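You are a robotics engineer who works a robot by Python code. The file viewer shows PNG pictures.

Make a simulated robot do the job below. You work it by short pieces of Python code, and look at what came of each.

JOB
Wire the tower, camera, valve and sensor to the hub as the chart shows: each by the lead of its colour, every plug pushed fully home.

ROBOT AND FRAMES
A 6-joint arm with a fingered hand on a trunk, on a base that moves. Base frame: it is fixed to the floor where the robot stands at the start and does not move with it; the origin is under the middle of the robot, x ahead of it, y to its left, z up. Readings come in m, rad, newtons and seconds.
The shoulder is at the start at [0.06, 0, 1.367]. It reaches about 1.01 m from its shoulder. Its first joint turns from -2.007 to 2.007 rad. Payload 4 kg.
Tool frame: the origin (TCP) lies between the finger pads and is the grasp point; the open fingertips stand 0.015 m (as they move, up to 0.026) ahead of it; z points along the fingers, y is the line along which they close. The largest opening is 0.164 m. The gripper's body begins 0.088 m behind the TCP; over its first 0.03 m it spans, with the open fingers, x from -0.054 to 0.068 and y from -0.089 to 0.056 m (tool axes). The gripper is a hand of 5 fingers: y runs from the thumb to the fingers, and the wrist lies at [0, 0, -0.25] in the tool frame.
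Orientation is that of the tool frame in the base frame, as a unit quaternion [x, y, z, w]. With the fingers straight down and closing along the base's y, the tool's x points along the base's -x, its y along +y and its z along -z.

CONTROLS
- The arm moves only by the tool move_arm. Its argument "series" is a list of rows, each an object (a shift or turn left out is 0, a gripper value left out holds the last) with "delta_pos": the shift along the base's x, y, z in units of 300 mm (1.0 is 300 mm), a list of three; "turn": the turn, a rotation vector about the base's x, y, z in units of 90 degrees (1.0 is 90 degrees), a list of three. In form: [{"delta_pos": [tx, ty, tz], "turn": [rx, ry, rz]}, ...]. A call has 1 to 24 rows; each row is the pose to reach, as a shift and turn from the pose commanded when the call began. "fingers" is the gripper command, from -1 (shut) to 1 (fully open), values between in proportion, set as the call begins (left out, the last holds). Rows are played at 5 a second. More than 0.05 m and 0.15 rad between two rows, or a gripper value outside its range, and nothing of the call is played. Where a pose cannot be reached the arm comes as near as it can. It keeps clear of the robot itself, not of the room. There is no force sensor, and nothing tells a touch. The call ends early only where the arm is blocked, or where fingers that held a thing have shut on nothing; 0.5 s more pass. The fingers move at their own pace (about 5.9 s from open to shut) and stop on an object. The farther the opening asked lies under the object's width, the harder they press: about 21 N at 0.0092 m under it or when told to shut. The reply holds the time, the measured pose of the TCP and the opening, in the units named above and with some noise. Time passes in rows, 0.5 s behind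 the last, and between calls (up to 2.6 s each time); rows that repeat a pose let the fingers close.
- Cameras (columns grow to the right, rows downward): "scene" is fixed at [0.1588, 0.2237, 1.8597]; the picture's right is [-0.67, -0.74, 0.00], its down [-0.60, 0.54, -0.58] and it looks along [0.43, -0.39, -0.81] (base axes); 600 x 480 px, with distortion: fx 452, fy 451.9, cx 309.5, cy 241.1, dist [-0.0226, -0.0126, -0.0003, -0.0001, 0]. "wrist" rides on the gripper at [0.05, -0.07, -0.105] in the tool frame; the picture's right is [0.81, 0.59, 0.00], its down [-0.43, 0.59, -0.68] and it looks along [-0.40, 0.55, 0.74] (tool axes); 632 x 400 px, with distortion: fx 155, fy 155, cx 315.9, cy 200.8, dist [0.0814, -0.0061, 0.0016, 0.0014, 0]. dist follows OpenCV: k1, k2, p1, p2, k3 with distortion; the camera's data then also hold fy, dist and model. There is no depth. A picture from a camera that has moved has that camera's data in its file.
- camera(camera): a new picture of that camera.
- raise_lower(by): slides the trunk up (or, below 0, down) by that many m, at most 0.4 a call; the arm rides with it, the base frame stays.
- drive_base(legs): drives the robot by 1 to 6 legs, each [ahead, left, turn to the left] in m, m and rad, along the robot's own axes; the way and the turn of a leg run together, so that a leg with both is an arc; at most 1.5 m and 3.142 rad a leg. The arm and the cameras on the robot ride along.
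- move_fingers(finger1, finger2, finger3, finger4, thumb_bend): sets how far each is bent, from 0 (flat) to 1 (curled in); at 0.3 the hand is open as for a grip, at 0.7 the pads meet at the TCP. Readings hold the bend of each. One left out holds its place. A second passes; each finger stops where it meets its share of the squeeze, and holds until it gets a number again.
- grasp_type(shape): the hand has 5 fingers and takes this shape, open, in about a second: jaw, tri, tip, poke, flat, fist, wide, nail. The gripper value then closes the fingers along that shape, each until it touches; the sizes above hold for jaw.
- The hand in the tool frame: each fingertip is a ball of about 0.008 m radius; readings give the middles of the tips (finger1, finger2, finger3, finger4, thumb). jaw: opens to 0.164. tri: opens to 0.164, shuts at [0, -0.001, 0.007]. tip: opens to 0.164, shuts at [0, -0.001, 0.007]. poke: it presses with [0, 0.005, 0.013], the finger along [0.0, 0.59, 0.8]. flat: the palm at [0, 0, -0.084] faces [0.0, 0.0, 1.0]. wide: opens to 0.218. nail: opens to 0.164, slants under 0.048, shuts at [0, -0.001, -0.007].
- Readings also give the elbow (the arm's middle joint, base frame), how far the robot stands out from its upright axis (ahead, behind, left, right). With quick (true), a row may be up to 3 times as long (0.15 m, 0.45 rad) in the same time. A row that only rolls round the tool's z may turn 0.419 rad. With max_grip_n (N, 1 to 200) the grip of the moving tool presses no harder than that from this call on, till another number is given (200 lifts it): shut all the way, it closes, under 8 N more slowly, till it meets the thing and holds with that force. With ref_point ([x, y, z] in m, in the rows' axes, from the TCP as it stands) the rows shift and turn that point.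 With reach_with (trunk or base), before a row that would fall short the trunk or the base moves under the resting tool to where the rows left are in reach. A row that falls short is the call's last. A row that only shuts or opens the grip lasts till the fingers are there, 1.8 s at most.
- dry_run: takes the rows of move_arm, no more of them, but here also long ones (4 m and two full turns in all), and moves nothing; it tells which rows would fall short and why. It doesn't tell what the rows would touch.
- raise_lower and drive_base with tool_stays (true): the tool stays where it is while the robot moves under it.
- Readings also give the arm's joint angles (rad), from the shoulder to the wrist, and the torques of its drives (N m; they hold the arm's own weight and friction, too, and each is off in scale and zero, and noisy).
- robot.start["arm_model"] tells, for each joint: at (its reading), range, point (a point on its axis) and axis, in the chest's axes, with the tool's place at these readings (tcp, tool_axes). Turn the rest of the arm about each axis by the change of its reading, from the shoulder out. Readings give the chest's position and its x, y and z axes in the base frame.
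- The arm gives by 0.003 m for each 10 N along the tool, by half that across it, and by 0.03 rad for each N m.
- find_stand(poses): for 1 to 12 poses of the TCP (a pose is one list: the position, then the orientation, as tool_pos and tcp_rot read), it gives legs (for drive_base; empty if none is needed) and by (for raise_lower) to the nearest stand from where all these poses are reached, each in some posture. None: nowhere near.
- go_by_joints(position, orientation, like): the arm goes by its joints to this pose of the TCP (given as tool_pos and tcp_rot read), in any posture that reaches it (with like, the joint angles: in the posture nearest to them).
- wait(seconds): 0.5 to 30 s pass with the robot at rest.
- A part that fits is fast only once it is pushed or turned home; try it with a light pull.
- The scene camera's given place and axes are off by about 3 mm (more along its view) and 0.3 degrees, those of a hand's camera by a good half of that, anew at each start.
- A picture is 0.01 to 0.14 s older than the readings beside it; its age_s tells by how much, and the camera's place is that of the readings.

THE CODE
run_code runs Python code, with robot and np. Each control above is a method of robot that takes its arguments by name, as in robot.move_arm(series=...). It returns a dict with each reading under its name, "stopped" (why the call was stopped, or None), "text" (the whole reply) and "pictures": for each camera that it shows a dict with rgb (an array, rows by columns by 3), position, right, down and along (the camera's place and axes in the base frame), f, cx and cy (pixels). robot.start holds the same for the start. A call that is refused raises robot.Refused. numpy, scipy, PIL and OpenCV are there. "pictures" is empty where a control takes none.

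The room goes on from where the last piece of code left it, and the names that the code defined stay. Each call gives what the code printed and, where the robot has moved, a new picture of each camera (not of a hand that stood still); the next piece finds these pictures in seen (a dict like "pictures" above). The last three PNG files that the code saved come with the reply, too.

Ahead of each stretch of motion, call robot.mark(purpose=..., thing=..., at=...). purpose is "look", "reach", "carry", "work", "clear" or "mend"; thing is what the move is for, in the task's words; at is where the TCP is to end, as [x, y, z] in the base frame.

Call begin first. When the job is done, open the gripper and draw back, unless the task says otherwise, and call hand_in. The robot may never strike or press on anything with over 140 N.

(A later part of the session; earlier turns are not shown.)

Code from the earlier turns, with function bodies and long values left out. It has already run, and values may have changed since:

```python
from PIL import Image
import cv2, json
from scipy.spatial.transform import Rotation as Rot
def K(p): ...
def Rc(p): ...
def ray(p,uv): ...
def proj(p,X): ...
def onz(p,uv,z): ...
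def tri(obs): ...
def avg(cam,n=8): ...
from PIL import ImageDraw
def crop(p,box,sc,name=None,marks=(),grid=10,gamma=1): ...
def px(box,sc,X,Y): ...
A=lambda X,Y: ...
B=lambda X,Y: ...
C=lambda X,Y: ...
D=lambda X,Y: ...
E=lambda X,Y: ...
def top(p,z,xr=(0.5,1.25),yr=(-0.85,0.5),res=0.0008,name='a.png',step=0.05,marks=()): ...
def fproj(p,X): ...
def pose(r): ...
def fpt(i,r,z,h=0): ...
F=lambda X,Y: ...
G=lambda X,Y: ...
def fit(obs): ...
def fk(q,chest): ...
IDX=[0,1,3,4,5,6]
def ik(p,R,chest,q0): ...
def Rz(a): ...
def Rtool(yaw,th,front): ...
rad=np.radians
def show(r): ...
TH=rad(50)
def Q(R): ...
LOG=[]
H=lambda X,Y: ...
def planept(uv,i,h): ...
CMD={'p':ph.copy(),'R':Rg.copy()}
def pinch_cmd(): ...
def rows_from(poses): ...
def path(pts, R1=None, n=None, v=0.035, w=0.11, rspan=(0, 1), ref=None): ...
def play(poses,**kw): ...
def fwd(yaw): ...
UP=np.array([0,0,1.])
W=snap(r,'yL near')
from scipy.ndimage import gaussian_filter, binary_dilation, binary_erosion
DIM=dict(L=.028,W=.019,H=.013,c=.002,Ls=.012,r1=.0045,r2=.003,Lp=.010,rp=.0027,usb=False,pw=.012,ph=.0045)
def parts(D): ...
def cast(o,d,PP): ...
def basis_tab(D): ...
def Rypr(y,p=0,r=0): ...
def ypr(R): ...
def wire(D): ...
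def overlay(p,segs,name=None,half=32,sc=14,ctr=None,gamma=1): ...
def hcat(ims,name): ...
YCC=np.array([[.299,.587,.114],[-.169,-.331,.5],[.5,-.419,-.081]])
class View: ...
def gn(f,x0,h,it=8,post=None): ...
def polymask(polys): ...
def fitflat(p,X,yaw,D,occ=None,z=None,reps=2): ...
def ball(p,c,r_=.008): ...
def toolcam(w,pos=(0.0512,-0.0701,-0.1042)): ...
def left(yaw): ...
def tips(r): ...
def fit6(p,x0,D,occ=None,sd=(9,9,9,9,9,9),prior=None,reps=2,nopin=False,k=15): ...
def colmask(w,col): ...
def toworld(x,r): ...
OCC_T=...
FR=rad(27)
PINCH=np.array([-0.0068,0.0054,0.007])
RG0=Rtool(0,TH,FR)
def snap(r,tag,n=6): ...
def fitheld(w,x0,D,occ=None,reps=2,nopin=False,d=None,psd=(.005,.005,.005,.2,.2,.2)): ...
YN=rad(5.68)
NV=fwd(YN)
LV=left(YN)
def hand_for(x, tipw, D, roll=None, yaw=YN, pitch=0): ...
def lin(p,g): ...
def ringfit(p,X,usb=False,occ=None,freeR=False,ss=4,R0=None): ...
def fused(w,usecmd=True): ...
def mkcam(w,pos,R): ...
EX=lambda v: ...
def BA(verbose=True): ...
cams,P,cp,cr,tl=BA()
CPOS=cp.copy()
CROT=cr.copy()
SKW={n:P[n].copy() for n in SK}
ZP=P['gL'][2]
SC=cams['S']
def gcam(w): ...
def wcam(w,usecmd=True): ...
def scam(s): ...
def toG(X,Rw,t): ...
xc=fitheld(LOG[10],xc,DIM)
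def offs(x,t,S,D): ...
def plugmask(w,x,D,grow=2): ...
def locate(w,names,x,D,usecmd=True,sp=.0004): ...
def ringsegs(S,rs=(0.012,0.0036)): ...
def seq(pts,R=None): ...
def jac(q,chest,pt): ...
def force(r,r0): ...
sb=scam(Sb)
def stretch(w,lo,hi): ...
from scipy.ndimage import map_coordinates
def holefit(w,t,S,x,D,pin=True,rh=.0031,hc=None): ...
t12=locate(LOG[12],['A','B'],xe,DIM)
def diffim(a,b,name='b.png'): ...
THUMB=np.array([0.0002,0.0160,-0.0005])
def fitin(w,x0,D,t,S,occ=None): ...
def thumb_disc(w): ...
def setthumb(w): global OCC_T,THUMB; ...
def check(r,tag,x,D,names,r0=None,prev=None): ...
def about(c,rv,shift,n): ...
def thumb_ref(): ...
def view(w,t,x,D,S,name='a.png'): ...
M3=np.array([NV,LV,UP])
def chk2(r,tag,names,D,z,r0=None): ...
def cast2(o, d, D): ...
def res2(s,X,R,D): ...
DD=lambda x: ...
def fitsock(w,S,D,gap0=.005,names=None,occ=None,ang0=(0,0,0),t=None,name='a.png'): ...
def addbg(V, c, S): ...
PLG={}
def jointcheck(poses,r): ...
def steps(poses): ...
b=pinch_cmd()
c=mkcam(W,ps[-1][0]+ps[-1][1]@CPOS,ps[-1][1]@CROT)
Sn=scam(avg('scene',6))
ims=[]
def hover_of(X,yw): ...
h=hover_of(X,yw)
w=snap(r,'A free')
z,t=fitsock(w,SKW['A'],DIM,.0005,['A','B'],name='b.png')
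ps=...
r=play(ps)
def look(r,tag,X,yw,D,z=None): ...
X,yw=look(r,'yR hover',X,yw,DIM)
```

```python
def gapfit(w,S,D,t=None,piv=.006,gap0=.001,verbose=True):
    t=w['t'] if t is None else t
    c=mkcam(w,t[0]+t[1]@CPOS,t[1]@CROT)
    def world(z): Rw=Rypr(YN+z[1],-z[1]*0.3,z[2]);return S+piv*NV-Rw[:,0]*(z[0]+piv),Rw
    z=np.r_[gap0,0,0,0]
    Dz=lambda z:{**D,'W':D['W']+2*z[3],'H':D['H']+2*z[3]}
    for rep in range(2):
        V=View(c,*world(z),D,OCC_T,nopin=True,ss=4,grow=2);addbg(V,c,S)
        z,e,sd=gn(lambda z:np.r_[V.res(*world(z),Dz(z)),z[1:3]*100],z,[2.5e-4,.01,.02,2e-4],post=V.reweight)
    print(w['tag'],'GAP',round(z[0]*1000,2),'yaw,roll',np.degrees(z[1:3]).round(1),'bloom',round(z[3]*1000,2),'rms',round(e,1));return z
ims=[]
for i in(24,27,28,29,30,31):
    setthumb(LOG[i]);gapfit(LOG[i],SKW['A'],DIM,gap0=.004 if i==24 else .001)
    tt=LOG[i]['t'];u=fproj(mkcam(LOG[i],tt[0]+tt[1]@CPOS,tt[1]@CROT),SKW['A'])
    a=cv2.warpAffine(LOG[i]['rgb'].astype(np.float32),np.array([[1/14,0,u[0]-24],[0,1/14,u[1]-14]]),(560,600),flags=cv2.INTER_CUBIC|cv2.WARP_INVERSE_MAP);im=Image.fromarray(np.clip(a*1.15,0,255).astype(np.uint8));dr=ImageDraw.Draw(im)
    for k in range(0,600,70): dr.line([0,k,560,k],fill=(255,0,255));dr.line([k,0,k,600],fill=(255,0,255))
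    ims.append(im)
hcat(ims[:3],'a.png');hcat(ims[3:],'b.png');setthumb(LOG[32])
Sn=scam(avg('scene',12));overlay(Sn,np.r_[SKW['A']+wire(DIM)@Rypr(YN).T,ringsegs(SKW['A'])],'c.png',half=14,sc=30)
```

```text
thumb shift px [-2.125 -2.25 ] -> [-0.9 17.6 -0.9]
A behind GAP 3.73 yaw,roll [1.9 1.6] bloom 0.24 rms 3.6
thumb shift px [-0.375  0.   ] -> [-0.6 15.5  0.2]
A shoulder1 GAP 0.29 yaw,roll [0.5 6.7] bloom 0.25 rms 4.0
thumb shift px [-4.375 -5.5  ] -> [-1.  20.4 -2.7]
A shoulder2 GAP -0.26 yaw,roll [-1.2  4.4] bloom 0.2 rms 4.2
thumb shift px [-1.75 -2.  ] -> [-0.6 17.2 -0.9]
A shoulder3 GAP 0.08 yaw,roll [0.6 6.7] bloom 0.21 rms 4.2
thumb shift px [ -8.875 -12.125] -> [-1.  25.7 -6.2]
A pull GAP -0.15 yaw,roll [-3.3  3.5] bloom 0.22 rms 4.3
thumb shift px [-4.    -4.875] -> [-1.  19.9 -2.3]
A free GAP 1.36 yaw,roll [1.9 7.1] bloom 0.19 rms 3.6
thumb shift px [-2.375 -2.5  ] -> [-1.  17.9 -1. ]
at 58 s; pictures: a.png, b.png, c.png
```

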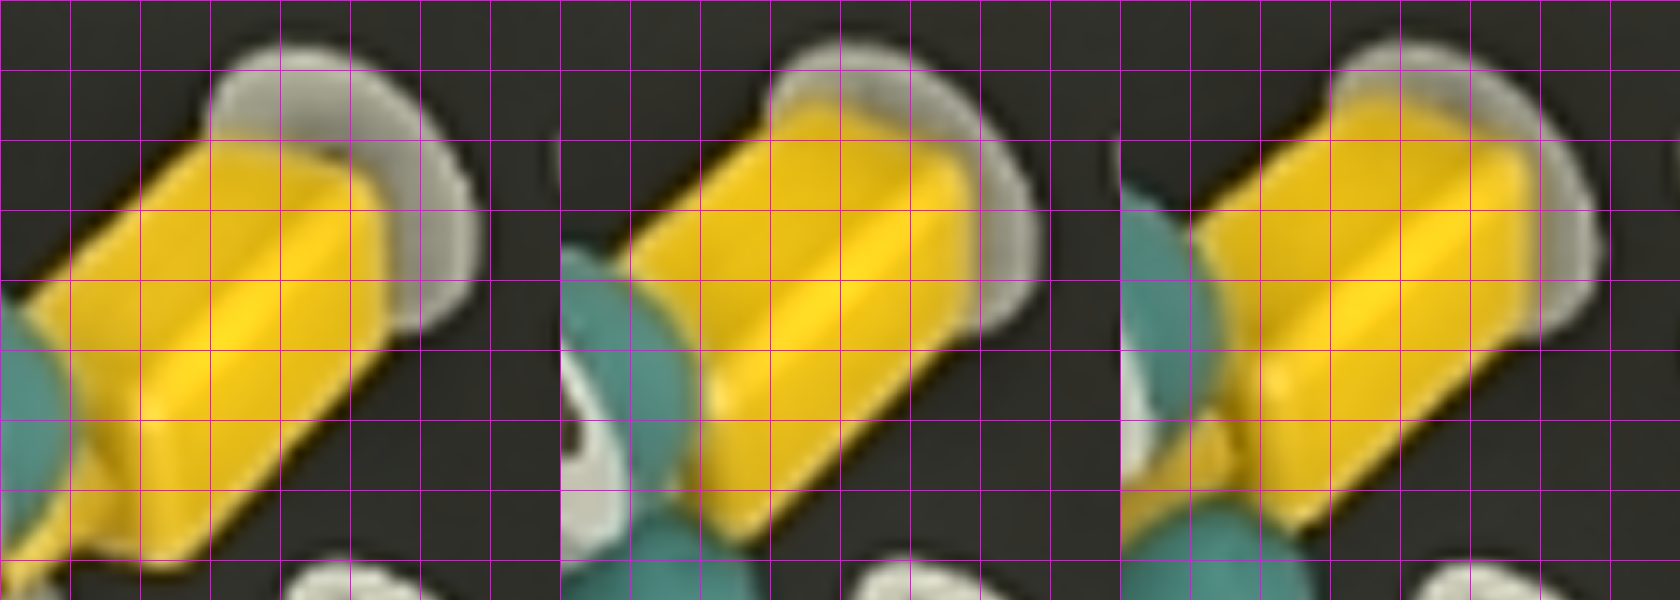

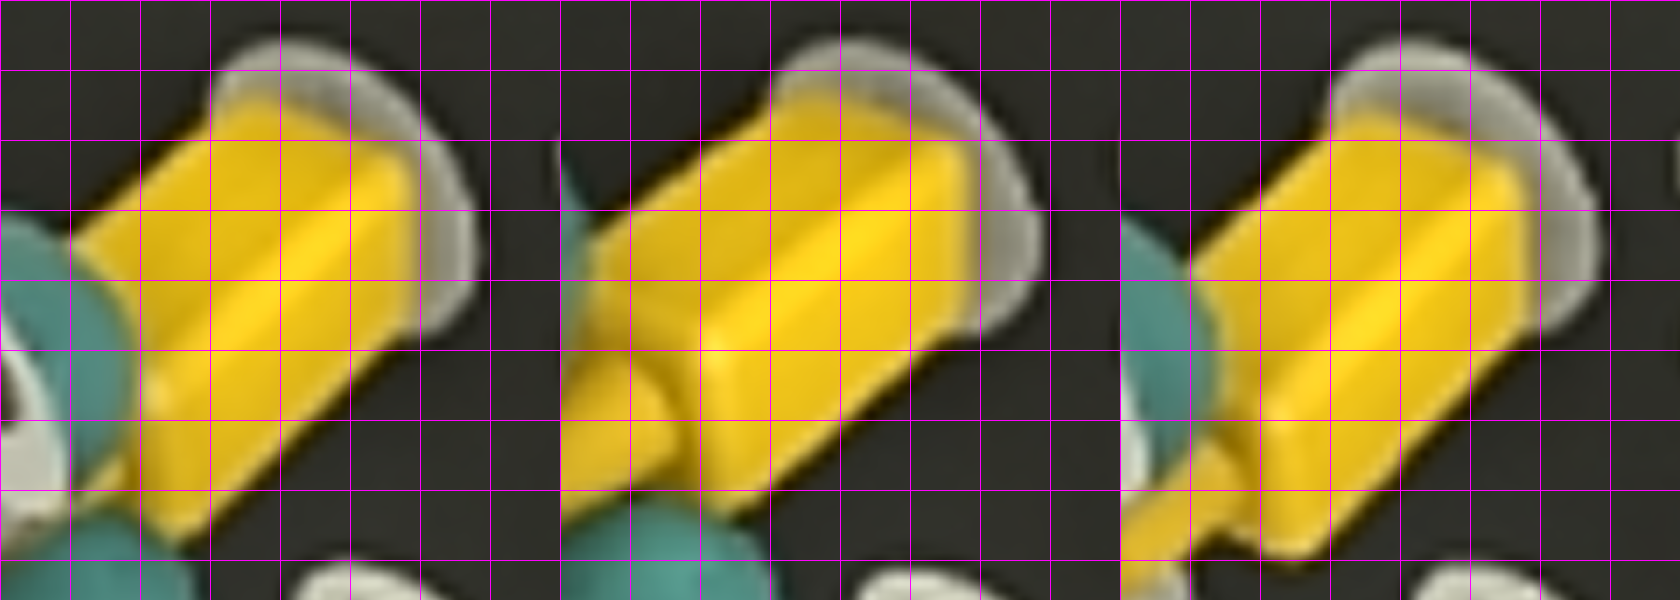

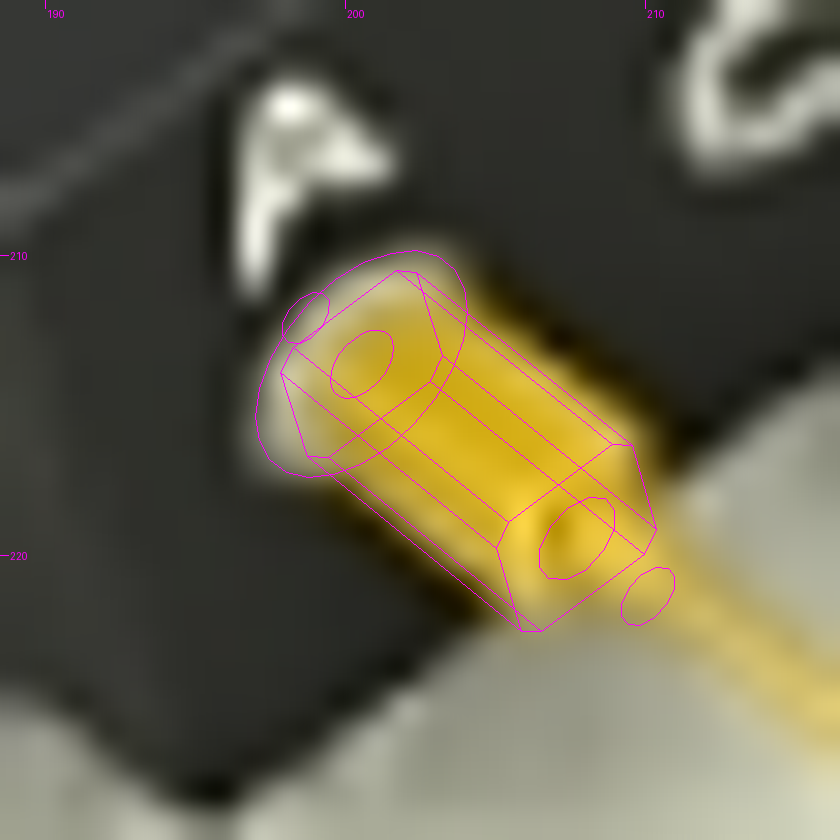

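```python
ZG=0.8704
def grasp(X,yw,tag,D,back=0.022,gapT=0.0025,zg=None,f3=0.76):
    g=X-back*fwd(yw)-(THUMB[1]-0.008-gapT-D['W']/2)*left(yw); g[2]=ZG if zg is None else zg
    r=play(path([g+0.016*UP,g],Rtool(yw,TH,FR),n=6,rspan=(0,.6))); tips(r)
    w=snap(r,tag+' down',4);setthumb(w);t=fused(w);c=wcam(w);X2,y2,e=fitflat(c,X,yw,D,OCC_T,X[2]);x=toG(X2,Rypr(y2),t);print('before',(x[:3]*1000).round(1),np.degrees(x[3:]).round(1),e)
    if abs(x[0]-back)>.004 or abs(x[1]-(THUMB[1]-0.008-gapT-D['W']/2))>.0035: print('NOT CLOSING');return r,x
    r=robot.move_fingers(finger3=f3); tips(r); print(r['time'])
    return r,x
def fitheld(w,x0,D,occ=None,reps=2,nopin=False,d=None,psd=(.005,.005,.005,.2,.2,.2),S=None):
    occ=OCC_T if occ is None else occ; d=PADR+D['W']/2 if d is None else d
    p=gcam(w);x=np.r_[x0,0];prior=x.copy();Dz=lambda x:{**D,'W':D['W']+2*x[6],'H':D['H']+2*x[6]}
    for rep in range(reps):
        V=View(p,x[:3],Rypr(*x[3:6]),D,occ,nopin=nopin,ss=4,grow=2)
        x0_,y0_,x1_,y1_=V.box;V.bg=np.c_[V.bg,gaussian_filter(f3mask(w),.5)[y0_:y1_,x0_:x1_][V.m]]
        if S is not None: addbg(V,wcam(w,False) if 't' not in w else mkcam(w,w['t'][0]+w['t'][1]@CPOS,w['t'][1]@CROT),S)
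        def f(x):
            R=Rypr(*x[3:6])
            return np.r_[V.res(x[:3],R,Dz(x)),15*(x-prior)/np.r_[psd,.0004],(R[:,1]@(THUMB-x[:3])-d)*4e5]
        x,e,s_=gn(f,x,[2.5e-4]*3+[.015]*3+[2e-4],post=V.reweight)
    tip=x[:3]+Rypr(*x[3:6])@[D['Lp'],0,0]
    print('plug mm',(x[:3]*1000).round(2),'ypr deg',np.degrees(x[3:6]).round(1),'tip',(tip*1000).round(2),'bloom',round(x[6]*1000,2),'rms',round(e,1))
    return x[:6]
def f3mask(w):
    c=mkcam(w,CPOS,CROT);tp=np.array(w['r']['fingertips'][2]);u=fproj(c,tp);m=np.zeros((400*4,632*4),np.uint8)
    cv2.line(m,(int(u[0]*4+2),int(u[1]*4+4)),(int(314.5*4),230*4),1,int(9*8));return m.reshape(400,4,632,4).mean((1,3))
PADR=0.0067
th_=THUMB.copy()
for i in(9,10):
    setthumb(LOG[i]);fitheld(LOG[i],xc+[.0015,0,0,0,0,0],DIM)
for i in(11,12):
    setthumb(LOG[i]);fitheld(LOG[i],xc+[.0015,0,0,0,0,0],DIM,nopin=True,S=SKW['A'])
setthumb(LOG[32])
r,xa=grasp(X,yw,'yR',DIM)
```

```text
thumb shift px [-1.    -1.125] -> [-0.4 16.3 -0.5]
plug mm [22.2   4.23 -3.31] ypr deg [ 6.6 -0.5  0.2] tip [30.14  5.15 -3.38] bloom 0.11 rms 3.9
thumb shift px [-0.125  0.   ] -> [-0.2 15.2  0.1]
plug mm [23.03  4.82 -4.74] ypr deg [ 9.6 -0.3  6.9] tip [30.92  6.15 -4.78] bloom 0.28 rms 4.4
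thumb shift px [0. 0.] -> [ 0.  15.1  0. ]
plug mm [23.09  5.07 -4.19] ypr deg [10.5  1.   8.9] tip [30.95  6.52 -4.05] bloom 0.21 rms 3.8
thumb shift px [0. 0.] -> [ 0.  15.1  0. ]
plug mm [23.01  5.24 -4.09] ypr deg [11.   1.2  9.1] tip [30.86  6.76 -3.92] bloom 0.25 rms 4.5
thumb shift px [-2.375 -2.5  ] -> [-1.  17.9 -1. ]
t 60.0 stopped None err mm [-0.6 -1.5  0.1] rot err [-0.      0.0019  0.006 ] tq [-0.08, -28.99, 0.06, -8.93, -0.48, -0.37, 0.08]
f3 [ -1.6 -23.3  -0.9] thumb [ 0.4 16.6 -0.6] f4 [-25.7  11.   53.8] [0.15, 0.08, 0.58, 1.0, 0.69] None
yR down 33
thumb shift px [-2.5   -2.625] -> [-1.1 18.1 -1.1]
before [22.5 -0.5 -2. ] [-0.1  0.1  0.1] 4.129608083897328
f3 [  1.  -10.3   2.7] thumb [ 0.4 16.6 -0.6] f4 [-25.7  11.   53.8] [0.15, 0.08, 0.65, 1.0, 0.69] None
61.9
at 62 s; pictures: scene, wrist
```

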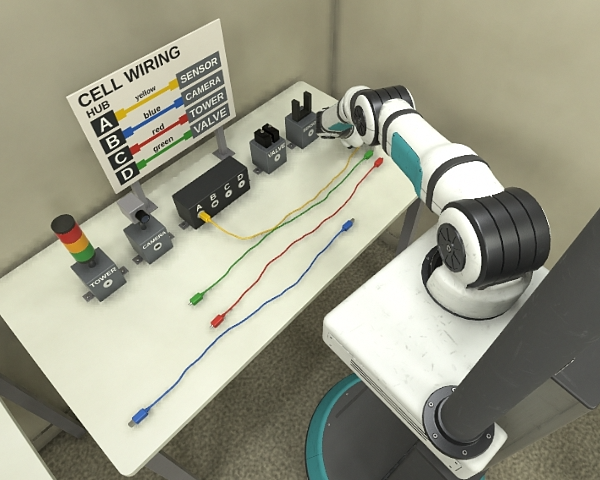

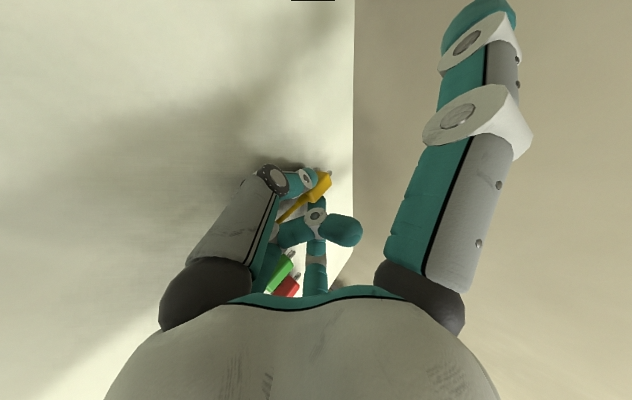

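```python
def held(r,tag,x,D,S=None,name='a.png'):
    w=snap(r,tag);setthumb(w);x=fitheld(w,x,D,nopin=S is not None and not D['usb'],S=S,reps=3);w['x']=x
    hcat([overlay(gcam(w),x[:3]+wire(D)@Rypr(*x[3:]).T,half=32,sc=11,ctr=(320,178),gamma=.8),crop(w,(288,146,352,210),11,gamma=.8)],name);return x
xb=held(r,'yR gripped',xa+[.001,.004,0,0,0,0],DIM)
```

```text
yR gripped 34
thumb shift px [-2.125 -2.125] -> [-1.  17.6 -0.8]
plug mm [22.37  5.38 -0.15] ypr deg [ 5.9 -0.3 -0.6] tip [30.32  6.2  -0.19] bloom -0.04 rms 3.8
at 62 s; pictures: a.png
```

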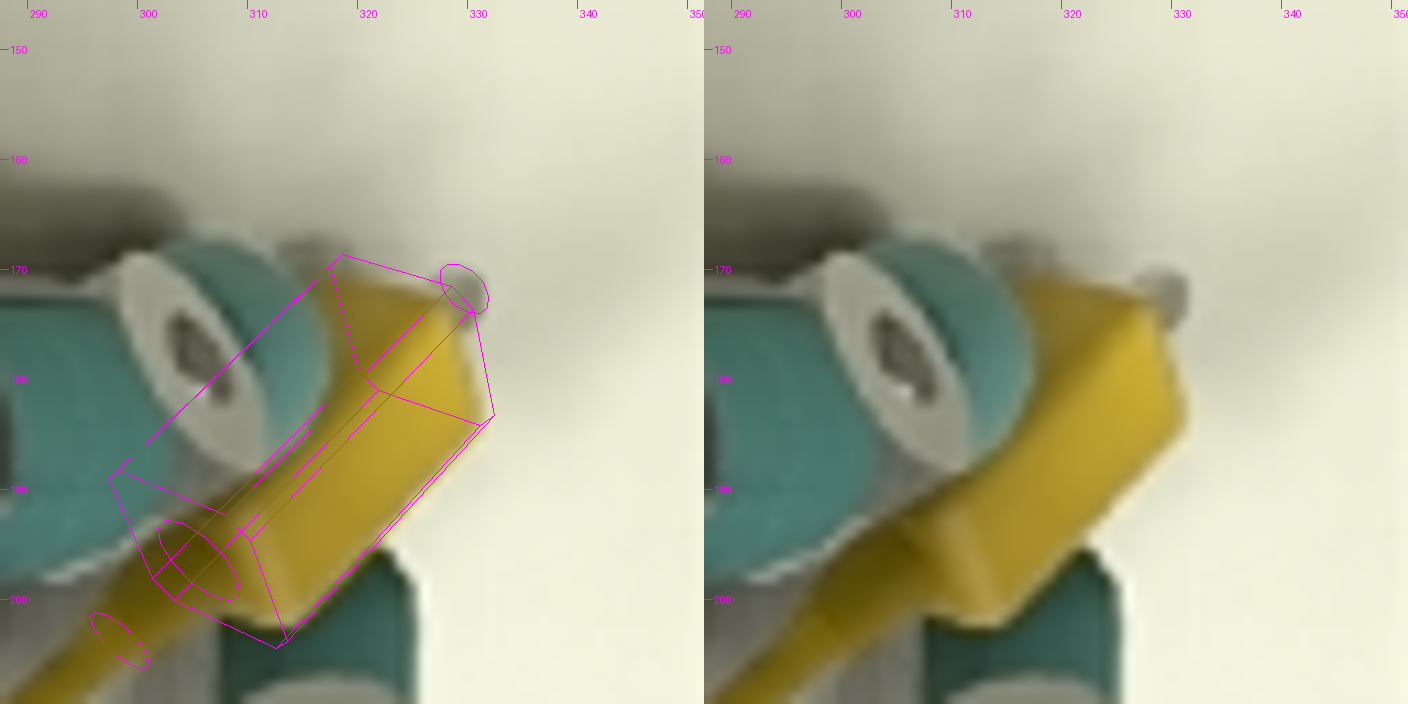

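```python
BOX=[]  # centre socket, (in0,in1),(left0,left1),(up0,up1)
for n in('tower','camera','valve','sensor'): BOX.append((n,SKW[n],(0,.075),(-.04,.04),(-.05,.045)))
BOX+=[('hub',(SKW['B']+SKW['C'])/2,(0,.075),(-.104,.104),(-.05,.045)),('lamp',SKW['tower'],(.008,.062),(-.027,.027),(.045,.21)),('camhead',SKW['camera'],(.015,.08),(-.025,.025),(.045,.14)),('lens',SKW['camera'],(-.004,.02),(-.014,.014),(.10,.13)),('vtop',SKW['valve'],(.008,.065),(-.03,.03),(.045,.095)),('fork',SKW['sensor'],(.018,.05),(-.032,.032),(.045,.127))]
def handpts(r):
    ft=np.array(r['fingertips']);o=[('f1',ft[0],.009),('f2',ft[1],.009),('f3',ft[2],.008),('th',ft[4],.008),('cam',CPOS-.012*CROT[:,2],.018),('palm',np.array([0,0,-.105]),.062)]
    for i in(0,1): o+=[('f%dd'%(i+1),.72*ft[i]+.28*fpt(i,.055,-.095),.012),('f%dp'%(i+1),.42*ft[i]+.58*fpt(i,.055,-.095),.013)]
    return o
def clear(poses,r):
    res={}
    for p,R in poses:
        for n,c,rr in handpts(r):
            Xw=p+R@c
            for bn,S,*rg in BOX:
                q=M3@(Xw-S);rg=np.array(rg);d=np.linalg.norm(np.maximum(np.maximum(rg[:,0]-q,q-rg[:,1]),0))-rr;res[n,bn]=min(res.get((n,bn),9),d)
    print('clearance',[(k,round(v*1000)) for k,v in sorted(res.items(),key=lambda a:a[1])[:4]]);return min(res.values())
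S=SKW['sensor'];xexp=np.array([.024,.006,-.003,rad(9),0,rad(4)])
g,Rt=hand_for(xexp,S-0.012*NV,DIM);b=pinch_cmd()
ps=path([b+0.028*UP+[0,.003,0],np.array([0.878,-0.59,0.911]),g-0.022*NV,g],Rt,n=20,rspan=(.1,.82));steps(ps);jointcheck(ps,r)
clear([(ps[-1][0]+0.028*NV,Rt)],r)
if clear(ps,r)>.005:
    robot.mark(purpose='carry',thing='yellow plug to the sensor socket',at=(ps[-1][0]+0.012*NV).tolist())
    r=play(ps);tips(r);rfree=r
    xe=held(r,'sensor pre',xexp,DIM,S);t=locate(LOG[-1],['sensor'],xe,DIM);d=offs(xe,t,S,DIM)
```

```text
20 rows; max step 0.016 0.12426426117926731
q min [ 0.43  1.25  0.75 -0.89 -0.76  0.03  0.  ] max [ 0.61  1.62  1.53  1.83 -0.48  1.58  0.  ] step [0.02 0.07 0.13 0.26 0.08 0.16 0.  ]
clearance [(('f2d', 'fork'), 5), (('th', 'sensor'), 6), (('f3', 'sensor'), 9), (('f2', 'fork'), 14)]
clearance [(('f2', 'fork'), 18), (('cam', 'sensor'), 20), (('f1', 'sensor'), 25), (('f1', 'fork'), 29)]
t 66.4 stopped None err mm [-0.4 -0.1  0.5] rot err [ 0.0012  0.0042 -0.0021] tq [-0.03, -26.53, 0.59, -7.25, 0.26, -0.79, -0.03]
f3 [  1.  -10.3   2.7] thumb [ 0.4 16.6 -0.6] f4 [-25.7  11.   53.8] [0.15, 0.08, 0.65, 1.0, 0.69] None
sensor pre 35
thumb shift px [-2.25  -2.375] -> [-1.  17.8 -1. ]
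plug mm [22.33  5.32  0.05] ypr deg [ 5.5  1.3 -6.7] tip [30.29  6.08  0.23] bloom 0.15 rms 4.1
locate [-0.15 -0.03 -0.16 -0.    0.08 -0.01] [-0.2  0. ] [np.float64(5.4)]
tip-socket mm (in,left,up) [-14.95  -0.83   2.74] ypr [-3.7  1.  -6.6]
at 66 s; pictures: scene, wrist, a.png
```

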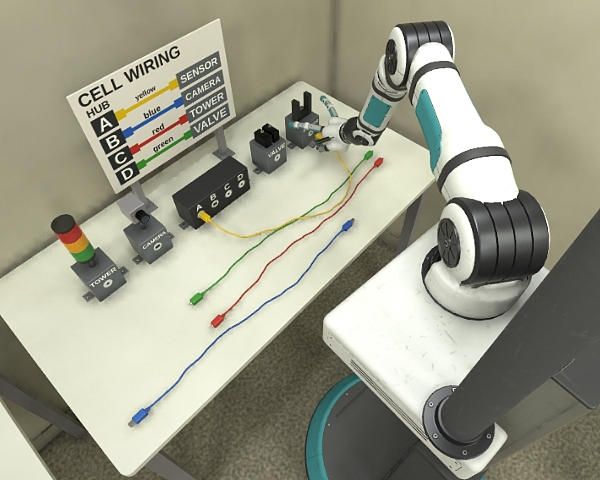

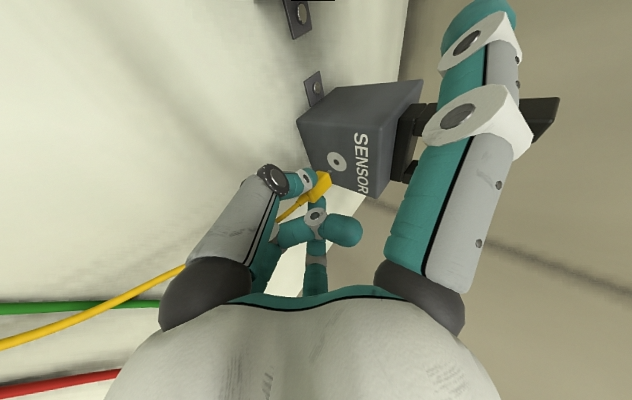

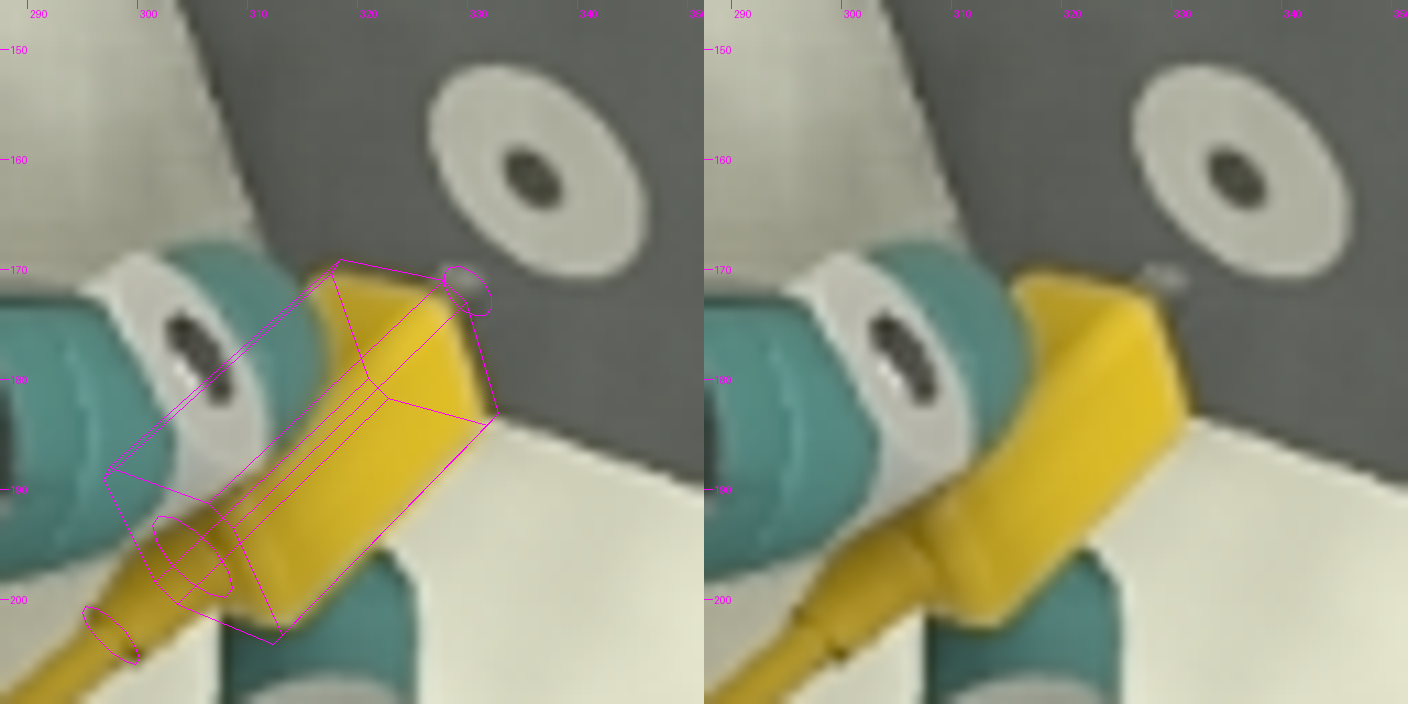

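```python
def edge(c,S,axis,v0,along,span=.004):
    # place of a contrast edge in the socket plane; axis 2: height, 1: left
    Y=255*(np.clip(c['rgb']@YCC[0],0,255)/255)**1.5;vs=np.linspace(v0-span,v0+span,81);al=np.linspace(*along,40)
    e1,e2=(UP,LV) if axis==2 else (LV,UP)
    uv=fproj(c,S+vs[:,None,None]*e1+al[None,:,None]*e2);pr=map_coordinates(Y,[uv[...,1],uv[...,0]],order=3).mean(1)
    g_=np.abs(np.gradient(pr));k=g_.argmax();m=(g_>.4*g_[k])&(np.abs(np.arange(81)-k)<20);return round(float((vs[m]*g_[m]).sum()/g_[m].sum()*1000),2),round(float(g_[k]*10),1)
def camof(w,t): return mkcam(w,t[0]+t[1]@CPOS,t[1]@CROT)
for i,tt in((11,tl[11]),(12,t12),(24,LOG[24]['t']),(31,LOG[31]['t'])):
    c=camof(LOG[i],tt);print(i,'bottom',edge(c,SKW['A'],2,-.045,(.008,.024)),'top',edge(c,SKW['A'],2,.043,(-.02,.024)),'left',edge(c,SKW['A'],1,.028,(-.04,.04)),'R',ringfit(c,SKW['A'],False,OCC_T|binary_dilation(colmask(LOG[i],'y'),iterations=3),True)[3])
c=camof(LOG[35],t);print('bottom',edge(c,S,2,-.045,(.012,.035)),'top',edge(c,S,2,.043,(-.035,.035)),'left',edge(c,S,1,.039,(-.04,.02)),'right',edge(c,S,1,-.039,(.005,.02)),'R',ringfit(c,S,False,OCC_T,True)[3])
Sn=scam(avg('scene',10));Xw,Rw=toworld(xe,t);overlay(Sn,np.r_[Xw+wire(DIM)@Rw.T,ringsegs(S)],'b.png',half=18,sc=24)
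for i in(33,34):
    setthumb(LOG[i]);tt=fused(LOG[i]);X2,y2,e=fitflat(wcam(LOG[i]),X+([.005,0,0] if i==34 else [0,0,0]),yw,DIM,OCC_T,ZP,reps=3);x=toG(X2,Rypr(y2),tt);print(i,x[:3]*1000,np.degrees(x[3:]),LOG[i]['r']['tool_pos'],LOG[i]['position'],LOG[i]['r']['joint torques'])
setthumb(LOG[35])
```

```text
11 bottom (-42.91, 56.9) top (39.17, 14.0) left (28.7, 3.9) R 0.012020748295788404
12 bottom (-42.75, 46.9) top (44.1, 8.5) left (28.58, 4.3) R 0.012127994970457419
24 bottom (-43.14, 46.5) top (43.99, 11.8) left (31.41, 5.7) R 0.012009065401864659
31 bottom (-42.87, 47.3) top (44.02, 11.7) left (31.48, 5.1) R 0.012015307023469588
bottom (-42.72, 41.5) top (43.37, 7.7) left (37.95, 3.7) right (-37.35, 71.5) R 0.01199051367599263
thumb shift px [-2.5   -2.625] -> [-1.1 18.1 -1.1]
33 [22.4121 -0.5779 -1.9583] [-0.2654  0.0875  0.1425] [0.8759, -0.6688, 0.8778] [ 0.9544 -0.5905  0.9564] [-0.08, -28.99, 0.06, -8.93, -0.48, -0.37, 0.08]
thumb shift px [-2.125 -2.125] -> [-1.  17.6 -0.8]
34 [24.0601  4.0034 -1.5337] [6.4114 0.0779 0.0938] [0.876, -0.6681, 0.8778] [ 0.9538 -0.5887  0.9548] [-0.56, -27.64, 0.05, -8.52, -0.31, -0.45, 0.06]
thumb shift px [-2.25  -2.375] -> [-1.  17.8 -1. ]
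at 66 s; pictures: b.png
```

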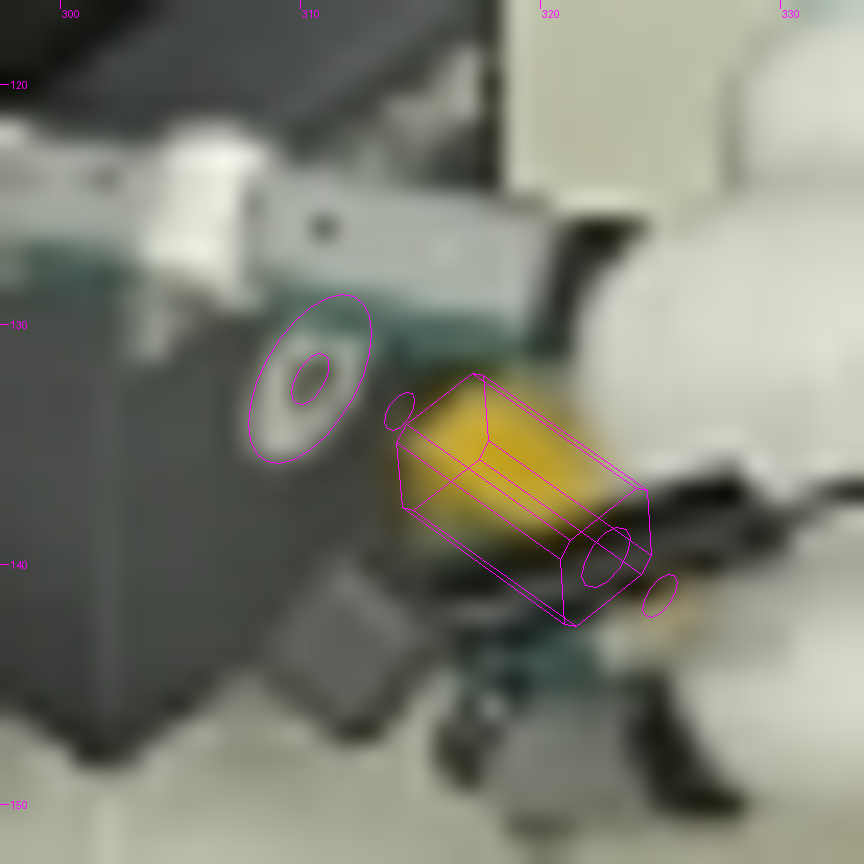

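```python
LOS=0.55*NV-0.5*LV-0.65*UP
def setthumb(w,verbose=False):
    global THUMB,OCC_T
    s=thumb_disc(w);c=mkcam(w,CPOS,CROT)
    def pl(uv): d=ray(c,uv);return CPOS+d*(0.012-CPOS[0])/d[0]
    THUMB=np.array([0,0.0151,0])+1.06*RG0@(pl(np.array([308,180.3])+s)-pl([308,180.3]))
    OCC_T=polymask([np.array([(200,160),(272,165),(281,169.5),(285,173),(298,172.5),(302,169.5),(310,168.5),(317,173.5),(320,180.5),(318,188.5),(312,193.5),(297,200.5),(285,204.5),(283,300),(200,300)])+s,[(255,225),(302,213),(307,208),(315,205),(323,207),(328,211),(350,213),(365,230),(365,300),(255,300)]])
    print('thumb',(THUMB*1000).round(1))
PADR=0.0069
def align(x,t,S,D,stand,n=4,los=0.,roll=0.):
    Xw,Rw=toworld(x,t);tip=Xw+Rw[:,0]*D['Lp']+los*LOS;rv=Rot.from_matrix(Rypr(YN,0,roll)@Rw.T).as_rotvec()
    return about(tip+(CMD['p']-t[0]),rv,S-stand*NV-tip,n)
ps=align(xe,t,S,DIM,0.0025,los=.001);clear([(ps[-1][0]+0.014*NV,ps[-1][1])],r)
r=play(ps);tips(r);rfree=r
xf=held(r,'sensor mouth',xe,DIM,S);t=locate(LOG[-1],['sensor'],xf,DIM);d=offs(xf,t,S,DIM);view(LOG[-1],t,xf,DIM,S)
```

```text
clearance [(('th', 'sensor'), 9), (('f3', 'sensor'), 11), (('f2d', 'fork'), 12), (('f1d', 'fork'), 18)]
t 67.8 stopped None err mm [-0.2 -0.3 -1.3] rot err [-0.0025  0.0021 -0.0026] tq [-0.17, -27.99, 0.17, -7.24, 0.51, -0.74, -0.01]
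f3 [  1.  -10.3   2.7] thumb [ 0.4 16.6 -0.6] f4 [-25.7  11.   53.8] [0.15, 0.08, 0.65, 1.0, 0.69] None
sensor mouth 36
thumb [-0.8 17.4 -0.8]
plug mm [22.96  4.98 -0.41] ypr deg [ 6.1  1.3 -4.8] tip [30.91  5.83 -0.23] bloom 0.05 rms 4.3
locate [-0.01 -0.22  0.15 -0.02 -0.05 -0.07] [0.1 0.2] [np.float64(8.2)]
tip-socket mm (in,left,up) [-2.35 -0.4   0.29] ypr [0.6 0.2 1.7]
at 68 s; pictures: scene, wrist, a.png
```

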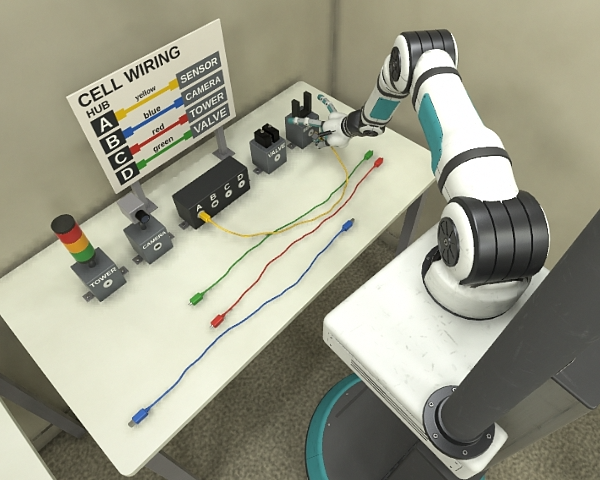

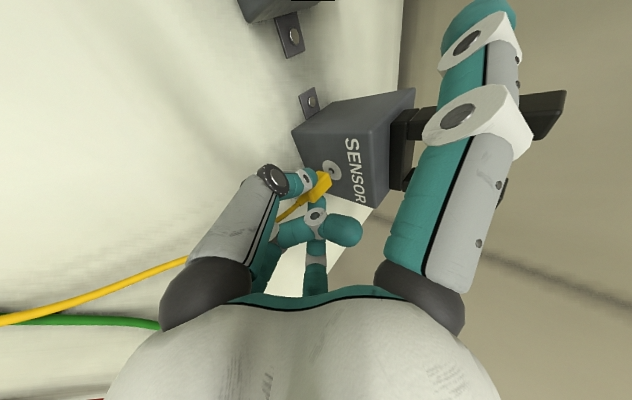

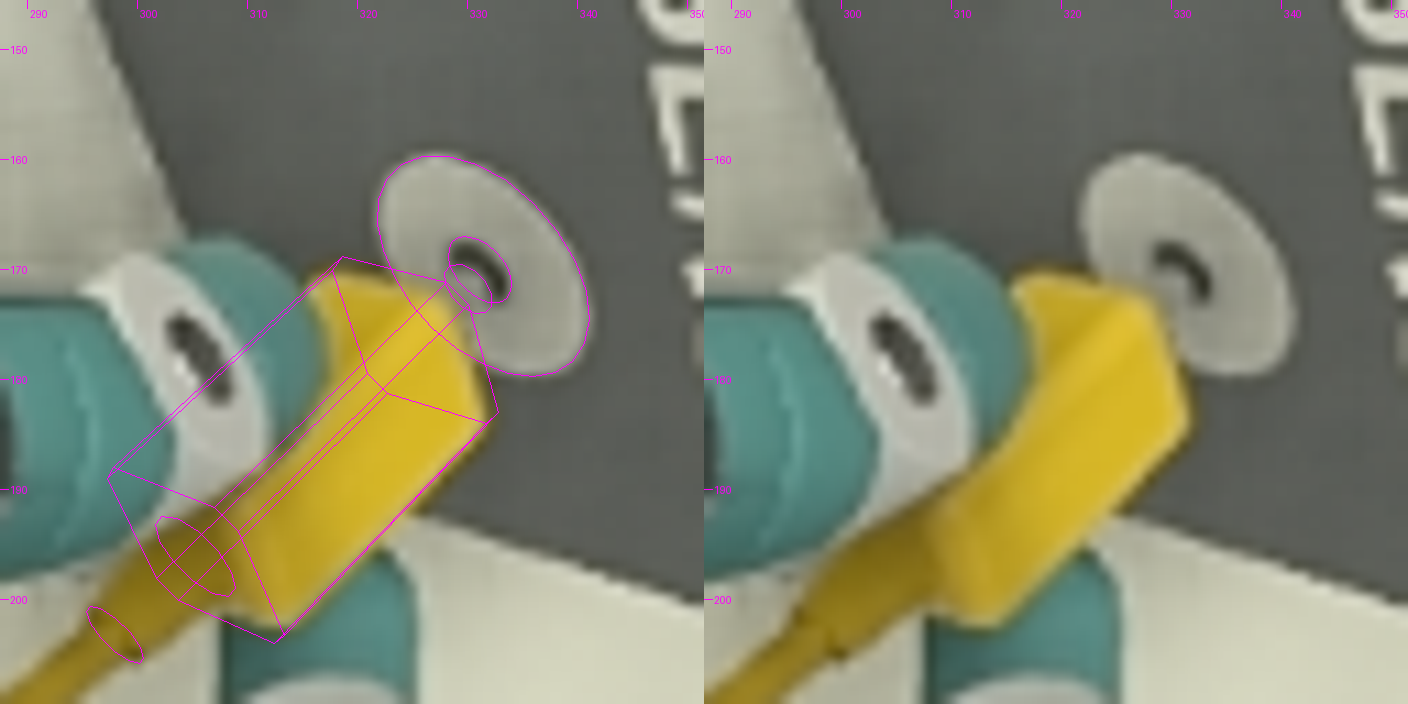

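```python
def fitin(w,x0,D,t,S,occ=None):
    occ=OCC_T if occ is None else occ; d=PADR+D['W']/2
    p=gcam(w);x=np.r_[x0,.0002];prior=x.copy();Dz=lambda x:{**D,'W':D['W']+2*x[6],'H':D['H']+2*x[6]}
    def cross(x):
        Xw,Rw=toworld(x[:6],t);gap=(S-Xw)@NV/(Rw[:,0]@NV);q=Xw+Rw[:,0]*gap-S;return gap,q@LV,q[2],Rw
    for rep in range(2):
        V=View(p,x[:3],Rypr(*x[3:6]),D,occ,nopin=True,ss=4,grow=2);x0_,y0_,x1_,y1_=V.box;V.bg=np.c_[V.bg,gaussian_filter(f3mask(w),.5)[y0_:y1_,x0_:x1_][V.m]];addbg(V,camof(w,t),S)
        def f(x):
            R=Rypr(*x[3:6]);c=cross(x)
            return np.r_[V.res(x[:3],R,Dz(x)),15*(x-prior)/np.array((.005,.005,.005,.2,.2,.2,.0004)),(R[:,1]@(THUMB-x[:3])-d)*2e5,c[1]*1e5,c[2]*1e5]
        x,e,s_=gn(f,x,[2.5e-4]*3+[.015]*3+[2e-4],post=V.reweight)
    c=cross(x)
    print('IN: plug mm',(x[:3]*1000).round(2),np.degrees(x[3:6]).round(1),'gap,left,up',np.round(np.array(c[:3])*1000,2),'ypr to socket',np.degrees(ypr(c[3])-[YN,0,0]).round(1),'rms',round(e,1))
    return x[:6],c[0]
def check(r,tag,x,D,names,r0=None):
    tips(r);S=SKW[names[0]]
    if r0 is not None: force(r,r0)
    w=snap(r,tag);setthumb(w);t=locate(w,names,x,D,False,.0006);w['t']=t;x=fitheld(w,x,D,nopin=True,S=S,reps=3);offs(x,t,S,D)
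    x,gap=fitin(w,x,D,t,S);view(w,t,x,D,S);w['x']=x
    return x,t,gap
b=pinch_cmd()+0.0004*LV-0.0001*UP+0.0023*NV
robot.mark(purpose='work',thing='push the yellow plug into the sensor socket',at=(b+0.008*NV-CMD['R']@PINCH).tolist())
r=play(seq([b+k*NV for k in(-.001,.001,.004,.007,.010)]))
xi,t,gap=check(r,'sensor in',xf,DIM,['sensor'],rfree)
```

```text
t 69.2 stopped None err mm [-3.7 -0.3  1.3] rot err [-0.0037  0.0039 -0.0009] tq [-2.71, -30.75, 0.19, -11.95, 0.85, -1.34, 0.04]
f3 [-0.3 -9.9  0.2] thumb [ 0.4 16.6 -0.6] f4 [-25.7  11.   53.8] [0.15, 0.08, 0.65, 1.0, 0.69] None
force by hand N (in,left,up) [ 9.6 -1.9 -2. ] res [ 0.1  0.5  3.6  3.4 -0.5 -1.7]
sensor in 37
thumb [-0.7 17.4 -0.9]
locate [-0.37  0.36 -0.63  0.02  0.08  0.04] [-0.3 -0.1] [np.float64(4.4)]
plug mm [20.95  3.55 -1.65] ypr deg [2.6 1.2 0.7] tip [28.94  3.91 -1.49] bloom 0.19 rms 3.9
tip-socket mm (in,left,up) [ 4.05 -0.98 -0.81] ypr [-2.8 -0.4  7.1]
IN: plug mm [20.72  4.2  -1.1 ] [4.4 2.7 0.7] gap,left,up [ 4.1  -0.07 -0.03] ypr to socket [-1.2  1.3  7.1] rms 4.0
at 69 s; pictures: scene, wrist, a.png
```

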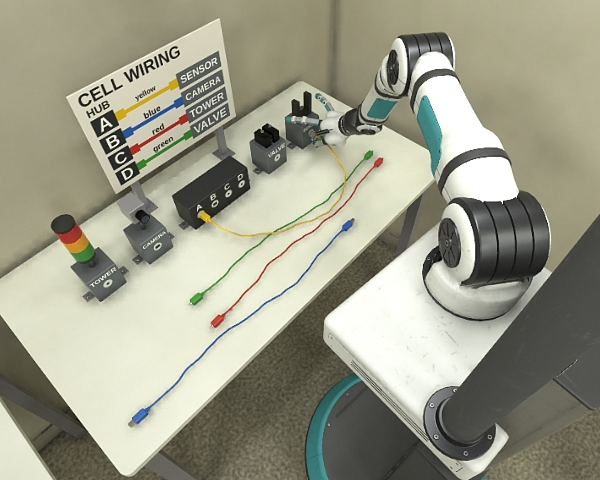

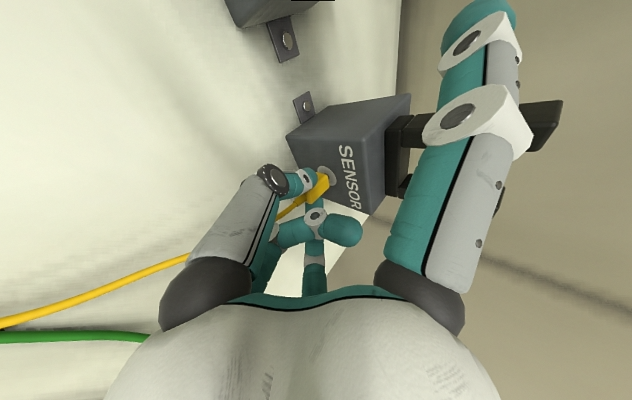

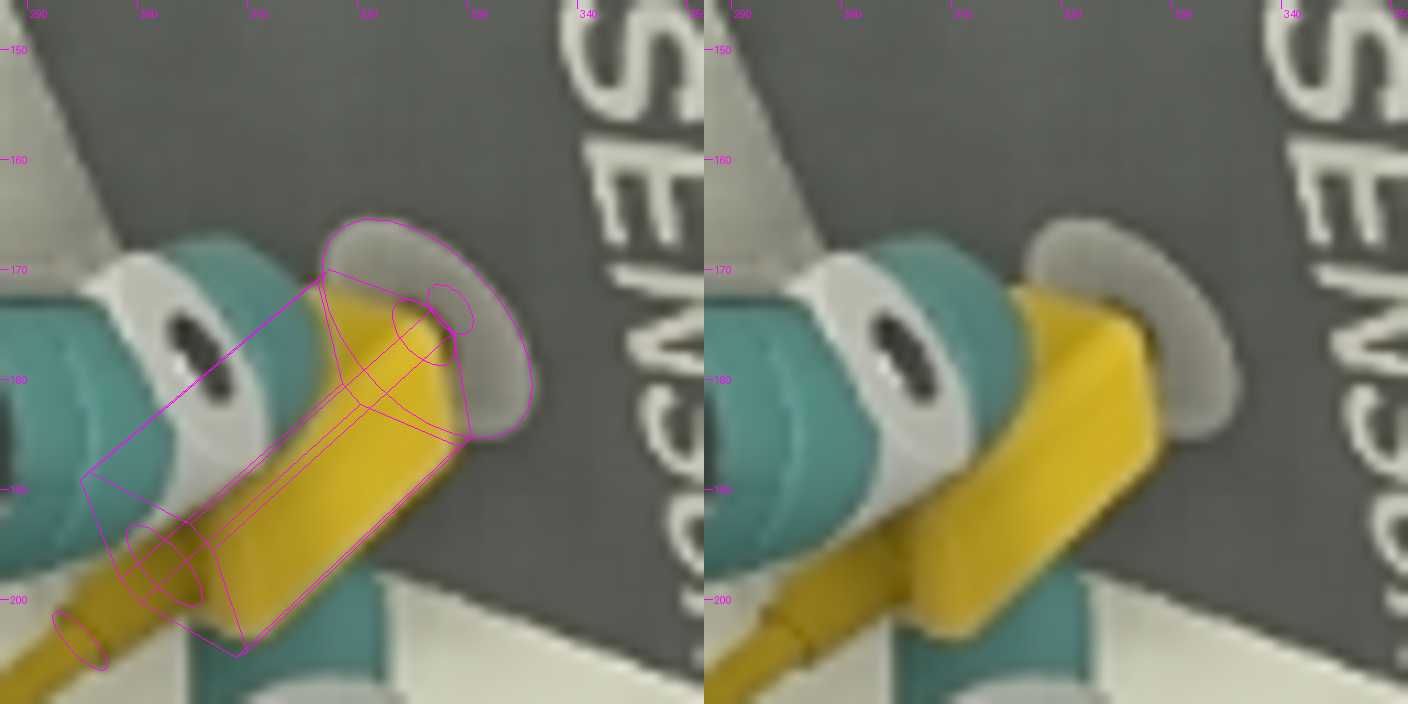

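```python
b=pinch_cmd()
r=play(seq([b+k*(0.006*NV-0.0005*LV) for k in(.33,.66,1)]))
xi,t,gap=check(r,'sensor in2',xi,DIM,['sensor'],rfree)
```

```text
t 70.3 stopped None err mm [-1.1 -0.2  0.6] rot err [-0.0037  0.0039 -0.0009] tq [-2.08, -28.91, 0.85, -9.31, 0.58, -1.36, 0.05]
f3 [-0.3 -9.9  0.2] thumb [-0.5 17.3 -1.5] f4 [-25.7  11.   53.8] [0.15, 0.08, 0.65, 1.0, 0.69] None
force by hand N (in,left,up) [ 4.1  0.6 -0.1] res [-0.4 -0.5  2.1  1.7 -0.  -1.2]
sensor in2 38
thumb [-1.3 18.9 -1.4]
locate [-0.32  0.22 -0.45  0.01  0.05  0.01] [-0.2 -0. ] [np.float64(2.6)]
plug mm [ 18.61  -7.56 -11.43] ypr deg [-24.3 -19.2 -21.8] tip [ 25.5  -10.66 -14.07] bloom -0.14 rms 4.5
tip-socket mm (in,left,up) [  7.98 -14.69 -14.68] ypr [-27.8 -23.4 -16.4]
IN: plug mm [12.52  4.6  -1.63] [ 2.1  4.1 -0. ] gap,left,up [ 3.21  0.03 -0.11] ypr to socket [-3.7  2.5  6.3] rms 4.4
at 70 s; pictures: scene, wrist, a.png
```

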